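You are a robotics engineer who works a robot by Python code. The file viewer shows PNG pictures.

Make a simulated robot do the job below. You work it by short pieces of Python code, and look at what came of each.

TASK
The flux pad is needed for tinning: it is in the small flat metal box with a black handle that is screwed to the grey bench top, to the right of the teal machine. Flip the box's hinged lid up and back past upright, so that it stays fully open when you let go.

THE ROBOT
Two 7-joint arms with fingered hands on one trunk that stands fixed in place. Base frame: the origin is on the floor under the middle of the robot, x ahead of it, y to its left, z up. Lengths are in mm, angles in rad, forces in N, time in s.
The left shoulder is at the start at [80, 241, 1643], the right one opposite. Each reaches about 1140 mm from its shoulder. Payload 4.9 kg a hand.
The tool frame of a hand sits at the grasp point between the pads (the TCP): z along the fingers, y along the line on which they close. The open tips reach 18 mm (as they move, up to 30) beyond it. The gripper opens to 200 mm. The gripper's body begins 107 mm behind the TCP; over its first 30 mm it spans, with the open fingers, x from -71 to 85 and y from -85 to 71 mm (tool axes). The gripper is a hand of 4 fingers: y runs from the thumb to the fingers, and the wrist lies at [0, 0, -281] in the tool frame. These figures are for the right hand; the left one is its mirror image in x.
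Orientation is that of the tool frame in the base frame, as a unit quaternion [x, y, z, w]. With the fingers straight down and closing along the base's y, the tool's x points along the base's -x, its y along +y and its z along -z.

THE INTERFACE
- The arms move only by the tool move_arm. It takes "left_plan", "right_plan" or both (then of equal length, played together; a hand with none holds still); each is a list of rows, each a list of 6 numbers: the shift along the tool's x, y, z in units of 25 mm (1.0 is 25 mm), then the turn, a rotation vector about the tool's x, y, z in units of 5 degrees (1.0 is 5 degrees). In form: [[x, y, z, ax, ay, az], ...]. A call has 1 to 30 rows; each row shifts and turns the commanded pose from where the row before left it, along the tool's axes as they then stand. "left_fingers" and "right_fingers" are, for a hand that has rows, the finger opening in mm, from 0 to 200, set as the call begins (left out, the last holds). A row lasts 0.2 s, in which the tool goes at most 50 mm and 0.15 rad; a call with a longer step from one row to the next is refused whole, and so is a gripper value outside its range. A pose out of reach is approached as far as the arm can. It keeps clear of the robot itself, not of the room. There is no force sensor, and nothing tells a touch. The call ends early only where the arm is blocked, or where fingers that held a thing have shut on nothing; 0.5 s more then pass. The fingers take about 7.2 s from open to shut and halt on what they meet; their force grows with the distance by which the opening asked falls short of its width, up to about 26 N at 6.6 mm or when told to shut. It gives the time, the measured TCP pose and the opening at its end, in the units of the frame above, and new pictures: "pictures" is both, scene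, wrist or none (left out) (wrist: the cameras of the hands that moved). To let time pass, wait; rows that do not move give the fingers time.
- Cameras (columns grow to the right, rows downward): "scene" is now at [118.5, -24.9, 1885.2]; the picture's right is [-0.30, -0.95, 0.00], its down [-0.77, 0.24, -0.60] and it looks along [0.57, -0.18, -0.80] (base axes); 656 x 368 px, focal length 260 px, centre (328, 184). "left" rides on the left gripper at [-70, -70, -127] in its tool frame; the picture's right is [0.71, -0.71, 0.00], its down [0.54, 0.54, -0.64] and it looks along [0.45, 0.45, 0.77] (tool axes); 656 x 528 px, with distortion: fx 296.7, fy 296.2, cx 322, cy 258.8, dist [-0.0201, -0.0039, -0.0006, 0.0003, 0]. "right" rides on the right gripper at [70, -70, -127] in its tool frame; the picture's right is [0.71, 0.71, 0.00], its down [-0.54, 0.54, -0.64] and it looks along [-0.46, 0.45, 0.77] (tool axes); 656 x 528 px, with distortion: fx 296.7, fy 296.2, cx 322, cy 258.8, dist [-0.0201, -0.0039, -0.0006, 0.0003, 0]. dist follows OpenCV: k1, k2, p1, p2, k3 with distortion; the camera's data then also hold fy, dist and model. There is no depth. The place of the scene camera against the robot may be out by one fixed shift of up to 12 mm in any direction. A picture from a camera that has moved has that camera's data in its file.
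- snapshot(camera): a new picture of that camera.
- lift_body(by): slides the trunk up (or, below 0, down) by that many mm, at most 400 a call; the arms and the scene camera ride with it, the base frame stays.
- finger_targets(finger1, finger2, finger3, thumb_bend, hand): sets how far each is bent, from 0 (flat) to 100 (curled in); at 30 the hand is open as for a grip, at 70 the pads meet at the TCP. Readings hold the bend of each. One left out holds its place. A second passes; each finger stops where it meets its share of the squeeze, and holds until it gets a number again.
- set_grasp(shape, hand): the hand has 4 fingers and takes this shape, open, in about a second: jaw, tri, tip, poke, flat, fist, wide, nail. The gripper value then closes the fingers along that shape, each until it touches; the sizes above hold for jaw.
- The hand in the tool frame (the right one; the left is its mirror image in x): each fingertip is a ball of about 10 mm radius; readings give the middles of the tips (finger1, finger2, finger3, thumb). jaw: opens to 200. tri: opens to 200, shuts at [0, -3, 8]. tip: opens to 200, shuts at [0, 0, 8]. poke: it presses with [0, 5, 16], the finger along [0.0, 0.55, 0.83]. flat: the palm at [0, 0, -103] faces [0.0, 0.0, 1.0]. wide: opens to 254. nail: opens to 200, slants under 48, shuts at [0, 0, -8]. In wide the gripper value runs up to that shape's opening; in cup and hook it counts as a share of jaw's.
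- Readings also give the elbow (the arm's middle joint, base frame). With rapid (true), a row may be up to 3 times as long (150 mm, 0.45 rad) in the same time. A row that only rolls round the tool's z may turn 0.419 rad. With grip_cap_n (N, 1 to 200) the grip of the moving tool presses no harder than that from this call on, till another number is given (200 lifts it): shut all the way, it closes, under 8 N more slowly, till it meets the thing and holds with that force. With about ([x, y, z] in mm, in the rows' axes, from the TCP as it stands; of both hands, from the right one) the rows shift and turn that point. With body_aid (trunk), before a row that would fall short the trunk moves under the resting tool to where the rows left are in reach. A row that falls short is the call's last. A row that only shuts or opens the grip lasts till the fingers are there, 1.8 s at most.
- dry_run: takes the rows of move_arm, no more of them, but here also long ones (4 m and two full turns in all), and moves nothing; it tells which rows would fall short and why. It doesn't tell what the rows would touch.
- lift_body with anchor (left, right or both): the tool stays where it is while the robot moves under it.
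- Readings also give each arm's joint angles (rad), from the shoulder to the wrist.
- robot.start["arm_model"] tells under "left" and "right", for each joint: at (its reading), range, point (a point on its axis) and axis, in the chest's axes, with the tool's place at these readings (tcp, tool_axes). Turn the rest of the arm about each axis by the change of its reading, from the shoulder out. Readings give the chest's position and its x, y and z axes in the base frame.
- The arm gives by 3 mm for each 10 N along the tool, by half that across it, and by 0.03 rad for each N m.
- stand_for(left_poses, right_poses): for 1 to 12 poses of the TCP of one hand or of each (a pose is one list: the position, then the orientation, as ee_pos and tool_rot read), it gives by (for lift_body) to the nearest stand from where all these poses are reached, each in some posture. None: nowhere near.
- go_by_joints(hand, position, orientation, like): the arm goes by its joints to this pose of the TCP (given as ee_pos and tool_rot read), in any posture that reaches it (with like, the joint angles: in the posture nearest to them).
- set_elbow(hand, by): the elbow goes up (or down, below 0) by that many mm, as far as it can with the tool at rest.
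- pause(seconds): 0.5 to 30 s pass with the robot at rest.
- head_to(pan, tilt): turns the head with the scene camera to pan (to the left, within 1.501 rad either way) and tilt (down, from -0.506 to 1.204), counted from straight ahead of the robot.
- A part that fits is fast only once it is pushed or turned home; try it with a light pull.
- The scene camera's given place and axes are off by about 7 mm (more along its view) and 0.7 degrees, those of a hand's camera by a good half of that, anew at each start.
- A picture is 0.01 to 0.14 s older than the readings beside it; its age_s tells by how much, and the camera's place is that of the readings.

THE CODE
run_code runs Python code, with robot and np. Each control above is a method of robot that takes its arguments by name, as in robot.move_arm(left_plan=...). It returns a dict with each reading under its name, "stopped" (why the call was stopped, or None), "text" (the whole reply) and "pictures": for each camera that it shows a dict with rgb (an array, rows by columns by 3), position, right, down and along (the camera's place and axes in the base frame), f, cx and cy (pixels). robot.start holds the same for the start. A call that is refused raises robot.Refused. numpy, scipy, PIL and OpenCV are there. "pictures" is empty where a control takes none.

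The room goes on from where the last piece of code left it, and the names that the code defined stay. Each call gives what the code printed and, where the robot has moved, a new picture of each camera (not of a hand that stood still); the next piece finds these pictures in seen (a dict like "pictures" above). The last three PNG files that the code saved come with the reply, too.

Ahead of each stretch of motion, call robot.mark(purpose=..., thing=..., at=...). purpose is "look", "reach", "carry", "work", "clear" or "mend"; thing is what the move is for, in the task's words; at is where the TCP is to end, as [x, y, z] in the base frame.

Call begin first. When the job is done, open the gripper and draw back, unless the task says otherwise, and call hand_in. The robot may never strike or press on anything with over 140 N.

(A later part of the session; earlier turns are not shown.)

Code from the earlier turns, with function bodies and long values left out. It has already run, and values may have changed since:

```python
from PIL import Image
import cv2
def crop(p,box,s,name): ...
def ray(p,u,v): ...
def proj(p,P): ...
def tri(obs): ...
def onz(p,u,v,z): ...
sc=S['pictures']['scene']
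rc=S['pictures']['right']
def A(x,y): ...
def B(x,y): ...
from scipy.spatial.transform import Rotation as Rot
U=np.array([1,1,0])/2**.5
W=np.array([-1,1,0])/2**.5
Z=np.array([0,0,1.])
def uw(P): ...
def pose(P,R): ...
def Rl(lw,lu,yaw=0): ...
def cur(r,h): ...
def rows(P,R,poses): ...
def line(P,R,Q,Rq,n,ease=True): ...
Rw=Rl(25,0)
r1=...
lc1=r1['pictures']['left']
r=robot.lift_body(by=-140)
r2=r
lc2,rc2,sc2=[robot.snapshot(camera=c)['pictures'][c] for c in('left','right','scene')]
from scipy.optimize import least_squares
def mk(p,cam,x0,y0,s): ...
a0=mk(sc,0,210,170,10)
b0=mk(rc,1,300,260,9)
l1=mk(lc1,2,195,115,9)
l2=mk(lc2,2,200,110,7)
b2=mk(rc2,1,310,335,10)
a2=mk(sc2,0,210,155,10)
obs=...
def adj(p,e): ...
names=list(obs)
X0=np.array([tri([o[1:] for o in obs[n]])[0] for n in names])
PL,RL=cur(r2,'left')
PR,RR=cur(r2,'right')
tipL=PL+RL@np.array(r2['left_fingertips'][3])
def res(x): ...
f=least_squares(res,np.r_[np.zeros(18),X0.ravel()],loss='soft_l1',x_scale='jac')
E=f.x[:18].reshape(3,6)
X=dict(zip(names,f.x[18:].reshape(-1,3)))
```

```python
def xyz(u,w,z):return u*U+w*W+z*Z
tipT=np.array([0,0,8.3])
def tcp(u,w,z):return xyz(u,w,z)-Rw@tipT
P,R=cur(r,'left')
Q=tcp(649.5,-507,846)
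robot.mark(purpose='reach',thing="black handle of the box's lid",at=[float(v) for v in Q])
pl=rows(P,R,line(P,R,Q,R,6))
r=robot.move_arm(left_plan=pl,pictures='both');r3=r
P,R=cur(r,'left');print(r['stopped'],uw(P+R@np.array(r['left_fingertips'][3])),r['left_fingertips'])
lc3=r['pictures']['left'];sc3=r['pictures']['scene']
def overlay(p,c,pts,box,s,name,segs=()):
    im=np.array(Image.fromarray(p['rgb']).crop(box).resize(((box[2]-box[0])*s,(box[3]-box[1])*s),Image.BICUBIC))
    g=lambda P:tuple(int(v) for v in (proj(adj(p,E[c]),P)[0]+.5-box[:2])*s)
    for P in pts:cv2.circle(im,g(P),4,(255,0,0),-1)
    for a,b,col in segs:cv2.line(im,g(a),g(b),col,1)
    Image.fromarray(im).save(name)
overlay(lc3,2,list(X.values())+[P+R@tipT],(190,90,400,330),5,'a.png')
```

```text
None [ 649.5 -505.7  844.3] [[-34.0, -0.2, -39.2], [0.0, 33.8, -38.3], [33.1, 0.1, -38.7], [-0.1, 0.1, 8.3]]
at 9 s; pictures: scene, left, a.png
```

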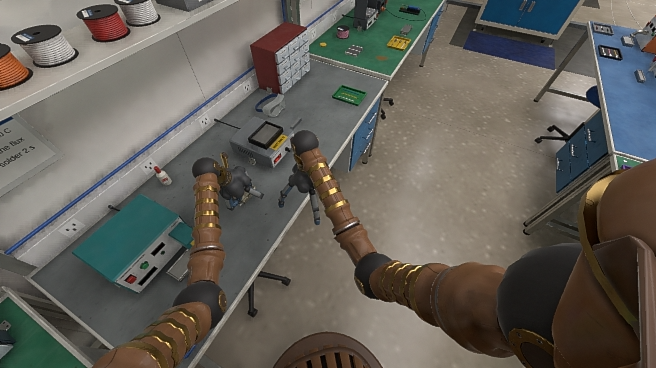

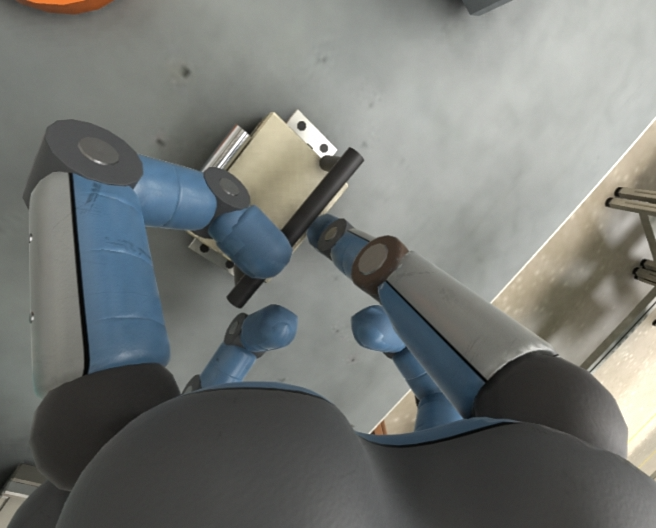

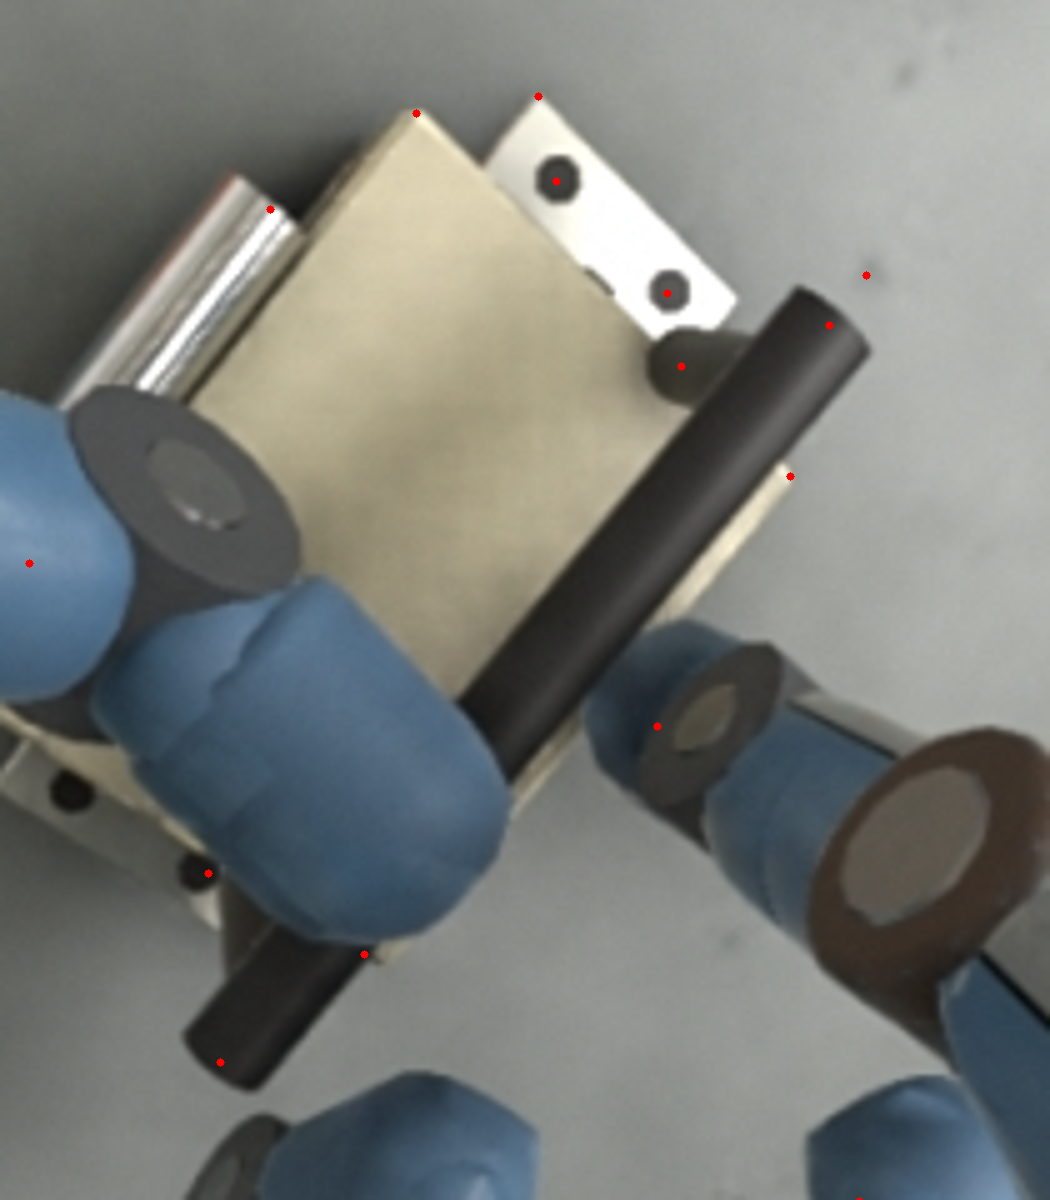

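```python
H=np.array([712.5,828.])
def rot(v,th):
    c,s=np.cos(np.radians(th)),np.sin(np.radians(th));return np.array([v[0]*c+v[1]*s,-v[0]*s+v[1]*c])
def fpos(th):
    b=H+rot([-44.1,28.7],th);n=rot([-.48,-.877],th)
    return b+14.5*(np.array([-1,n[1]]) if n[1]<0 else n)
ths=[0,3,8,14,21,28,35,42,49,56,63,70,77,83,88,92]
P,R=cur(r,'left')
ps=[(tcp(fpos(t)[0],-506,fpos(t)[1]),R) for t in ths]
pl=rows(P,R,ps)
d=robot.dry_run(left_plan=rows(P,R,ps+[(tcp(760,-506,872),R),(tcp(760,-506,930),R)]))['text'];print(d)
assert 'every row' in d
robot.mark(purpose='work',thing="the box's hinged lid",at=[float(v) for v in ps[-1][0]])
r=robot.move_arm(left_plan=pl,pictures='both');r4=r
P,R=cur(r,'left');print(r['stopped'],uw(P+R@np.array(r['left_fingertips'][3])),fpos(92),r['left_fingertips'])
def lidsegs(th,col):
    b=H+rot([-44.1,28.7],th);e=H+rot([-63,-1],th);k=H+rot([-5,-1],th)
    return [(xyz(b[0],-547,b[1]),xyz(b[0],-450.6,b[1]),col),(xyz(e[0],-539,e[1]),xyz(e[0],-459,e[1]),col),(xyz(e[0],-539,e[1]),xyz(k[0],-539,k[1]),col)]
overlay(r['pictures']['left'],2,[],(190,90,450,350),4,'a.png',lidsegs(92,(255,0,0))+lidsegs(110,(0,255,0)))
```

```text
every row is in reach
left fingertips at the last pose, as now bent (base frame): [[906.0, 217.0, 973.0], [860.0, 214.0, 958.0], [858.0, 168.0, 973.0], [896.0, 179.0, 930.0]]
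None [ 731.8 -507.8  877.7] [730.3 878.5] [[-34.0, -0.2, -39.2], [0.0, 33.8, -38.3], [33.1, 0.1, -38.7], [-0.1, 0.1, 8.3]]
at 13 s; pictures: scene, left, a.png
```

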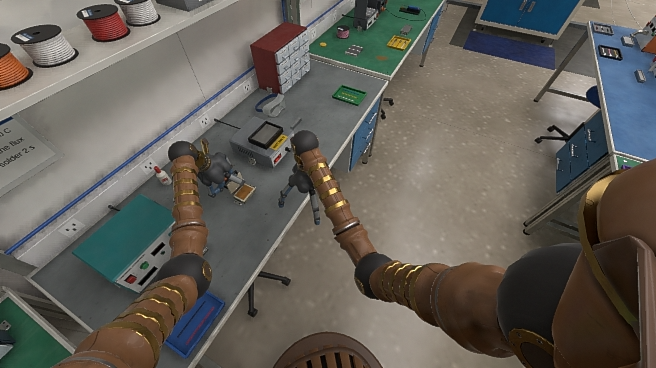

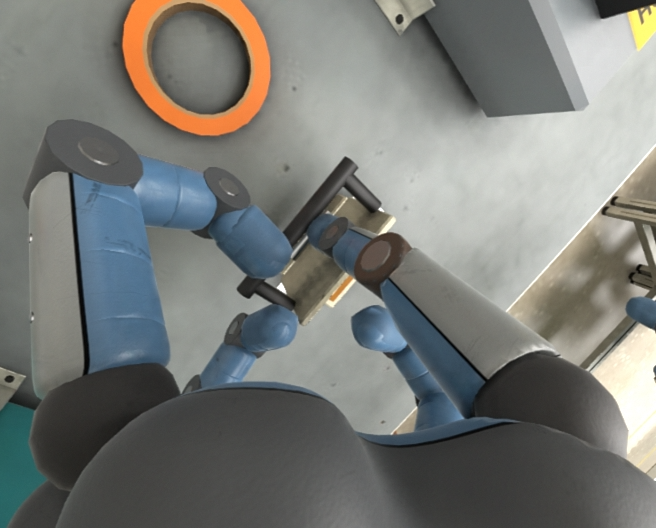

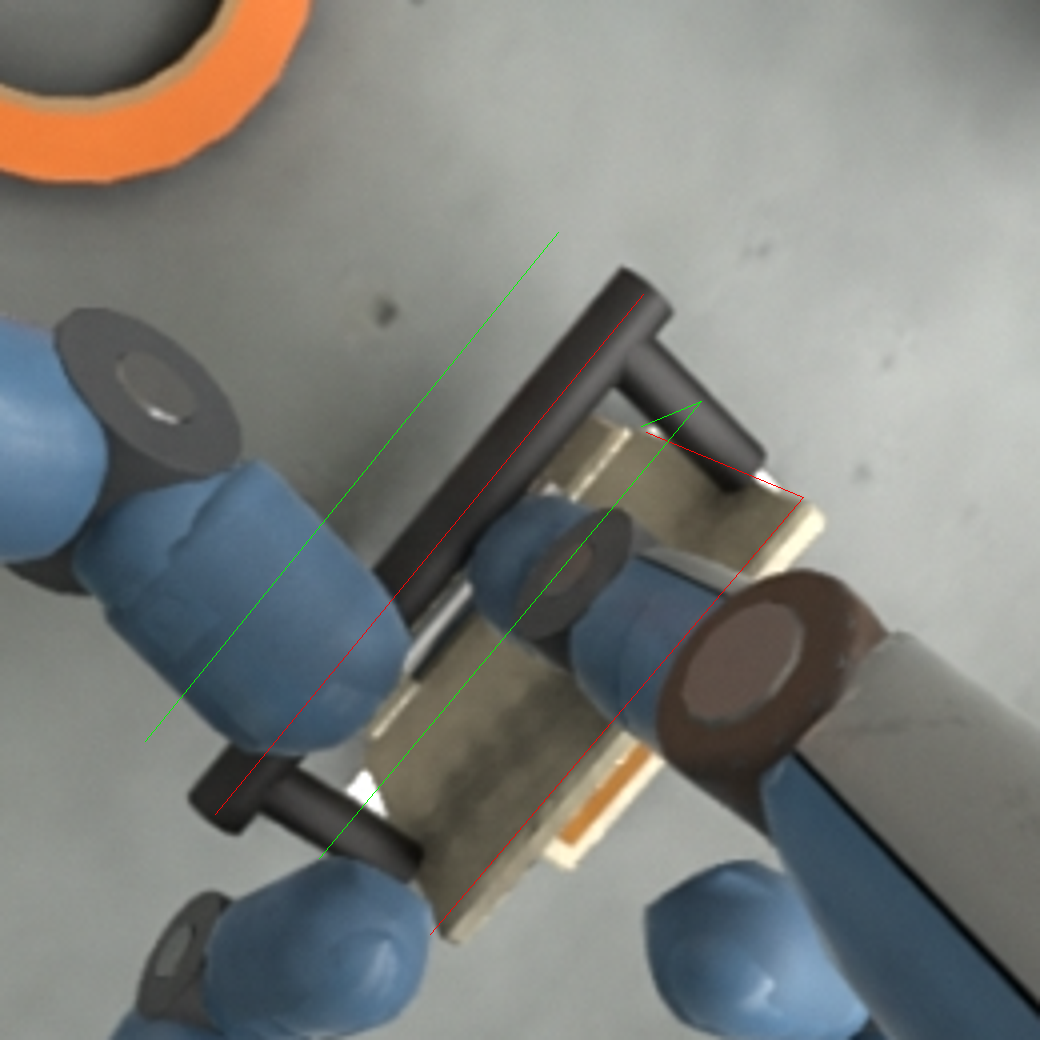

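```python
cmd=ps[-1]
def push(ths):
    global r,cmd
    ps=[(tcp(fpos(t)[0],-506,fpos(t)[1]),cmd[1]) for t in ths]
    robot.mark(purpose='work',thing="the box's hinged lid",at=[float(v) for v in ps[-1][0]])
    r=robot.move_arm(left_plan=rows(*cmd,ps),pictures='both');cmd=ps[-1]
    P,R=cur(r,'left');print(r['stopped'],uw(P+R@np.array(r['left_fingertips'][3])),fpos(ths[-1]),r['left_fingertips'],r['left_tool_rot'])
    overlay(r['pictures']['left'],2,[],(190,90,450,350),4,'a.png',lidsegs(ths[-1],(255,0,0))+lidsegs(ths[-1]+10,(0,255,0)))
print(r['left_tool_rot'])
push([95,99,102])
```

```text
[-0.374, 0.902, -0.199, 0.084]
None [ 739.1 -506.2  874.1] [738.8 874.6] [[-34.0, -0.2, -39.2], [0.0, 33.8, -38.3], [33.1, 0.1, -38.7], [-0.1, 0.1, 8.3]] [-0.374, 0.902, -0.199, 0.084]
at 14 s; pictures: scene, left, a.png
```

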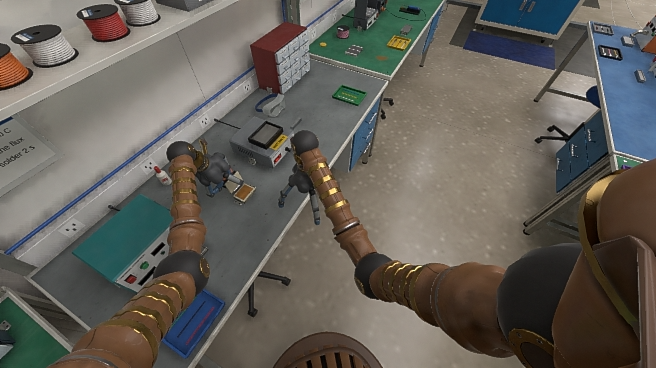

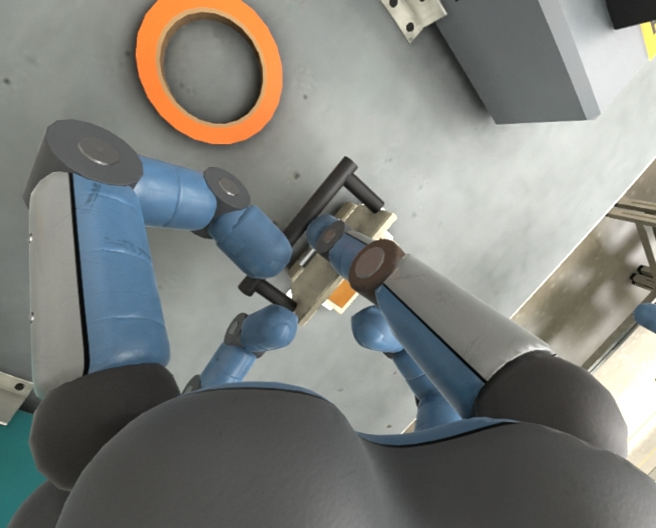

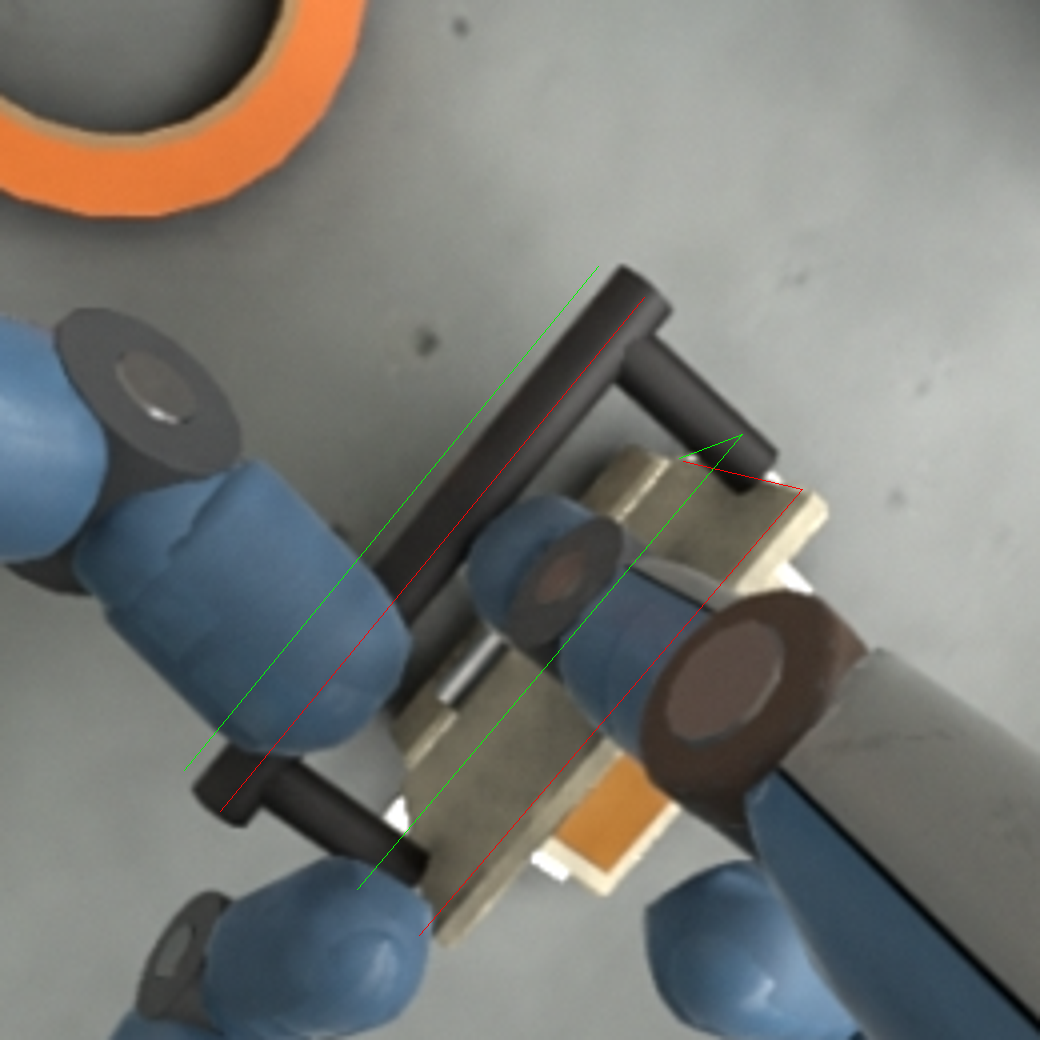

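```python
r5=r;print(r4['left_bend'],r['left_bend'])
push([105,108]);print(r['left_bend'])
```

```text
[75.0, 75.0, 75.0, 81.0] [75.0, 75.0, 75.0, 79.0]
None [ 741.3 -507.8  872.9] [743.5 871.6] [[-34.0, -0.2, -39.2], [0.0, 33.8, -38.3], [33.1, 0.1, -38.7], [-0.1, 0.1, 8.3]] [-0.372, 0.902, -0.199, 0.085]
[75.0, 75.0, 75.0, 81.0]
at 14 s; pictures: scene, a.png
```

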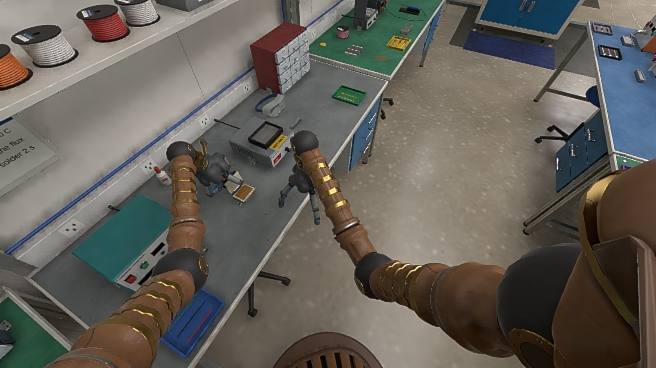

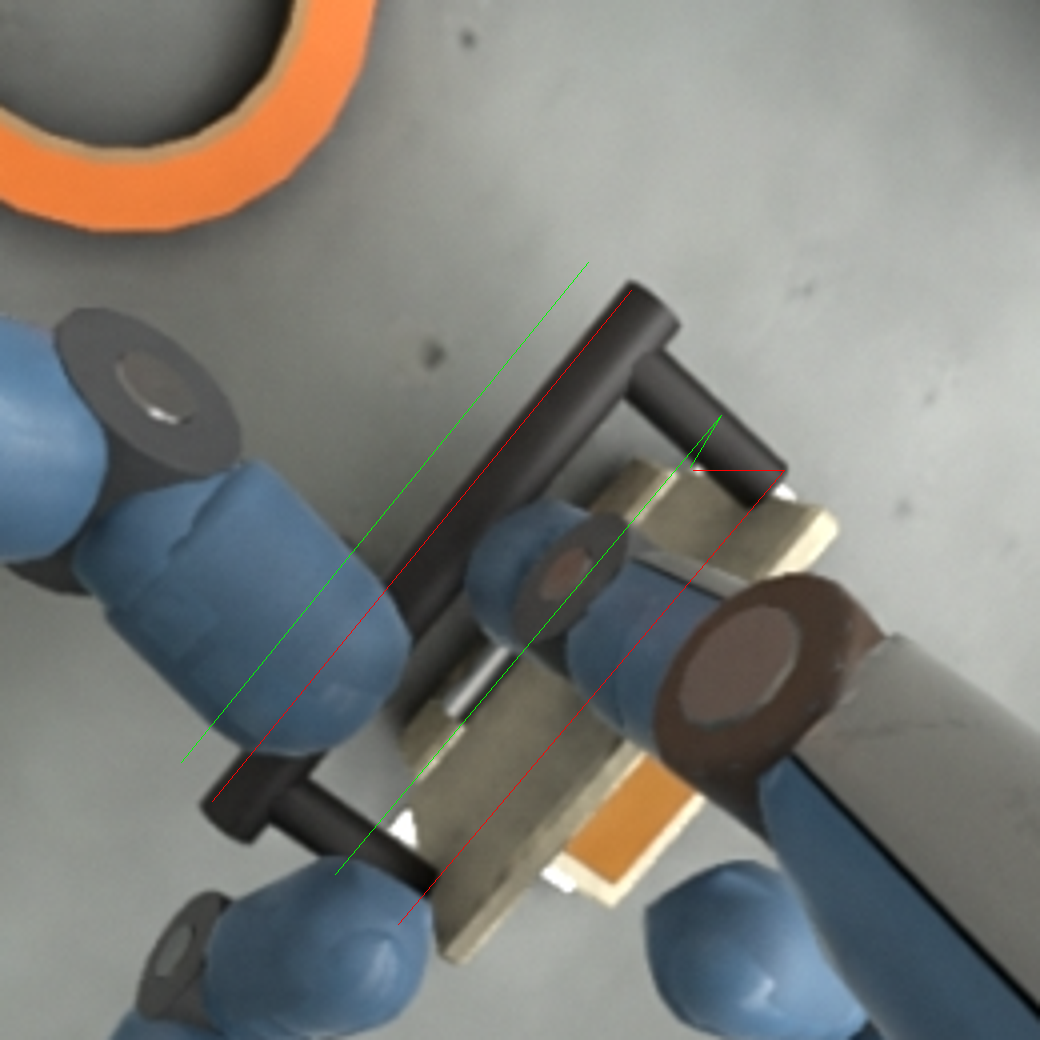

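```python
r6=r
def ang(p,x,y,w):
    o,d=ray(adj(p,E[2]),190+x/4-.5,90+y/4-.5);Pp=uw(o+d*(w-o@W)/(d@W));v=Pp[[0,2]]-H
    return np.degrees(np.arctan2(v[1],-v[0])),np.linalg.norm(v)
def fitang(p,pts,spot):
    q=adj(p,E[2]);px=lambda x,y:np.array([190+x/4-.5,90+y/4-.5])
    off=proj(q,X['spotb'])[0]-px(*spot)
    def rs(t):
        b=H+rot([-44.1,28.7],t[0])
        return np.concatenate([proj(q,xyz(b[0],w,b[1]))[0]-off-px(*pt) for w,pt in zip((-547,-450.6),pts)])
    s=least_squares(rs,[100.]);return s.x,s.fun,off
print(fitang(r4['pictures']['left'],[(647,291),(214,815)],(385,313)))
print(fitang(r5['pictures']['left'],[(646,288),(218,808)],(426,343)))
print(fitang(r6['pictures']['left'],[(656,302),(226,823)],(432,354)))
```

```text
(array([90.4]), array([-0.7,  0.7,  0.3, -0.2]), array([1.9, 1.8]))
(array([101.5]), array([-0.7,  1.2,  0.1, -0.3]), array([1. , 1.7]))
(array([101.6]), array([-0.7,  1. ,  0.3, -0.3]), array([2.3, 1.5]))
at 14 s; pictures: none, as the robot has not moved
```

```python
way=[(741,-506,876),(740.5,-506,887),(740,-506,905),(737,-502,930),(728,-491,957),(714,-474,980),(700,-457,995),(692,-447,1001)]
ps=[(tcp(*w),cmd[1]) for w in way]
robot.mark(purpose='clear',thing="the box's hinged lid",at=[float(v) for v in ps[-1][0]])
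r=robot.move_arm(left_plan=rows(*cmd,ps),pictures='both');cmd=ps[-1];print(r['stopped'],r['left_ee_pos'])
overlay(r['pictures']['left'],2,[],(160,40,340,220),5,'a.png',lidsegs(101.6,(255,0,0)))
overlay(r['pictures']['scene'],0,[],(205,150,285,220),10,'b.png',lidsegs(101.6,(255,0,0)))
```

```text
None [804.5, 174.3, 1007.9]
at 17 s; pictures: scene, left, a.png, b.png
```

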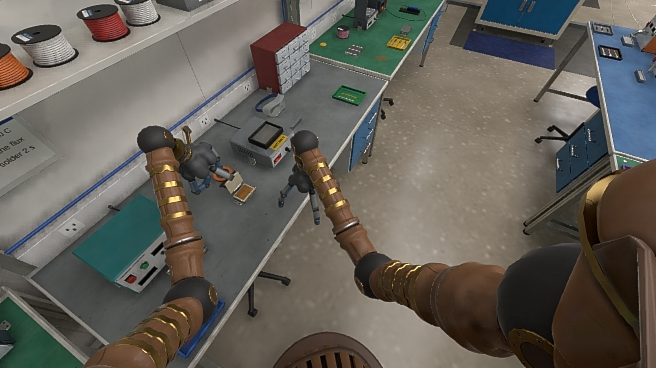

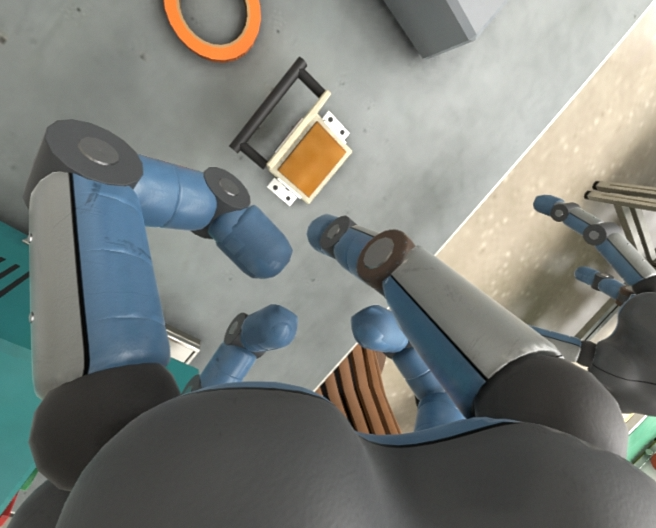

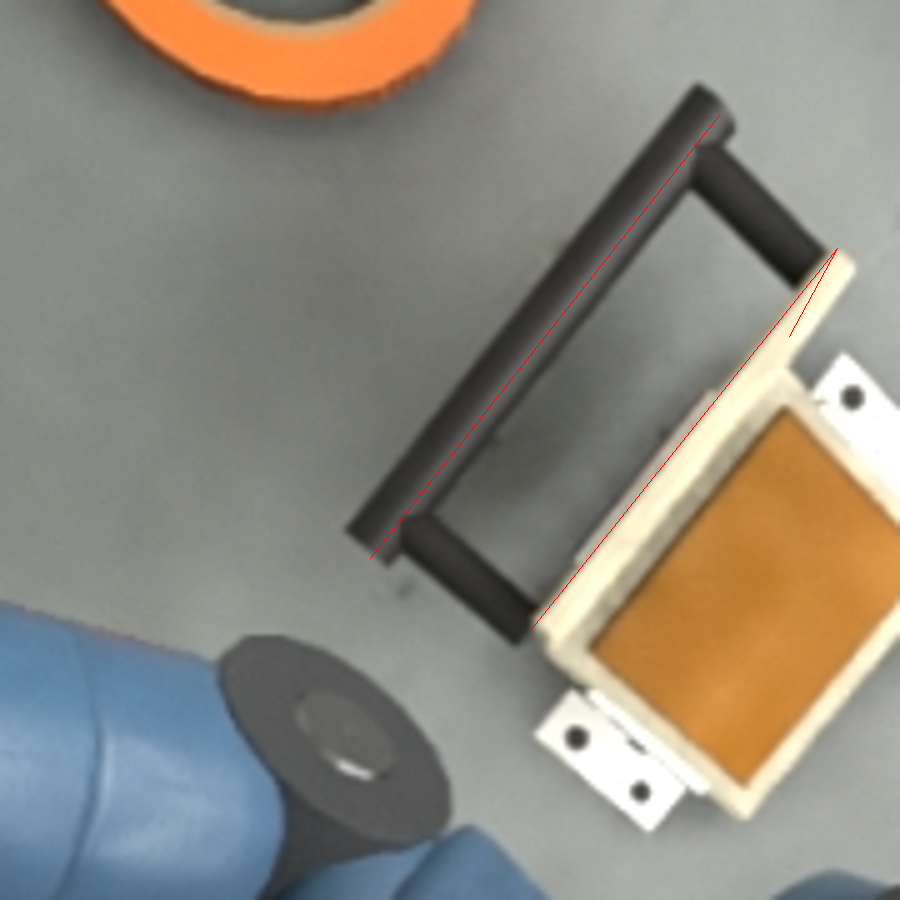

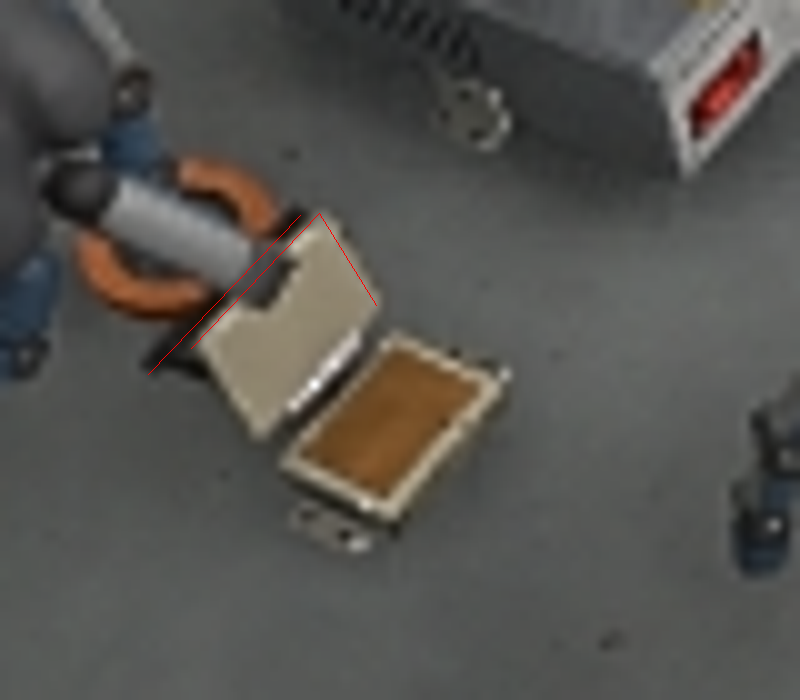

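```python
robot.mark(purpose='clear',thing="the box's hinged lid",at=r['left_ee_pos'])
r=robot.set_grasp(shape='jaw',hand='left');print(r['stopped'],r['left_width'],r['t'])
overlay(robot.snapshot(camera='left')['pictures']['left'],2,[],(200,40,380,220),5,'a.png',lidsegs(101.6,(255,0,0)))
```

```text
None 186.7 17.5
at 18 s; pictures: scene, left, a.png
```

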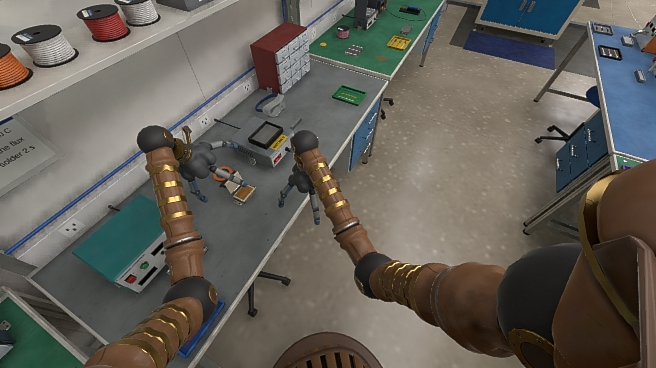

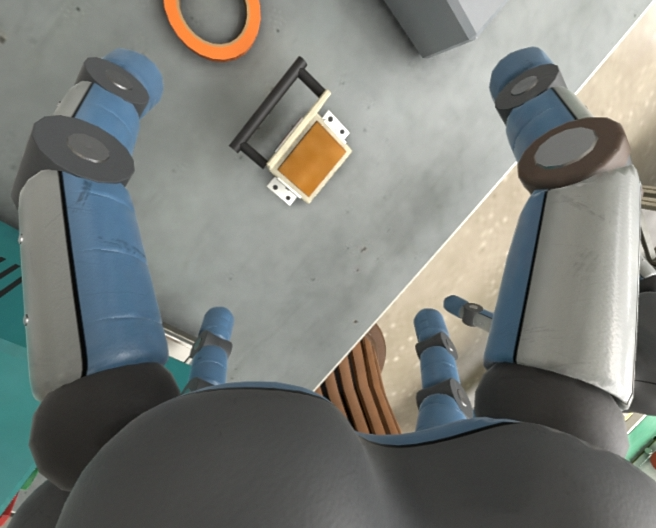

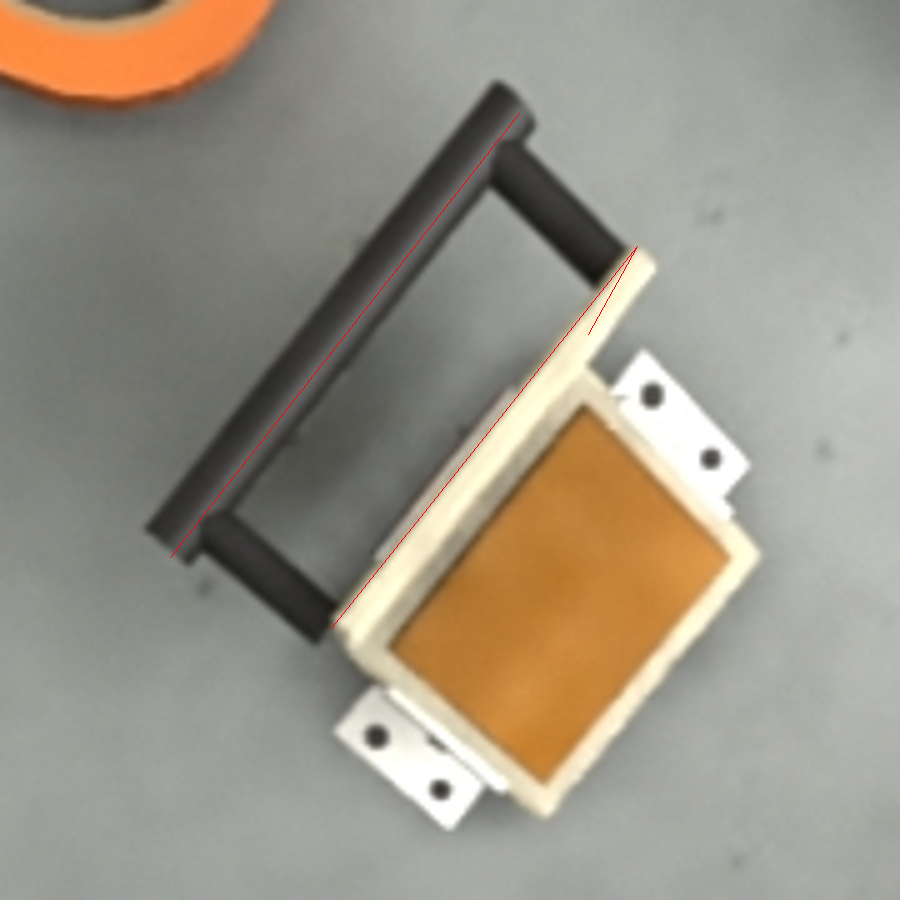

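Request:
hand_in()

```text
Handed in.
```

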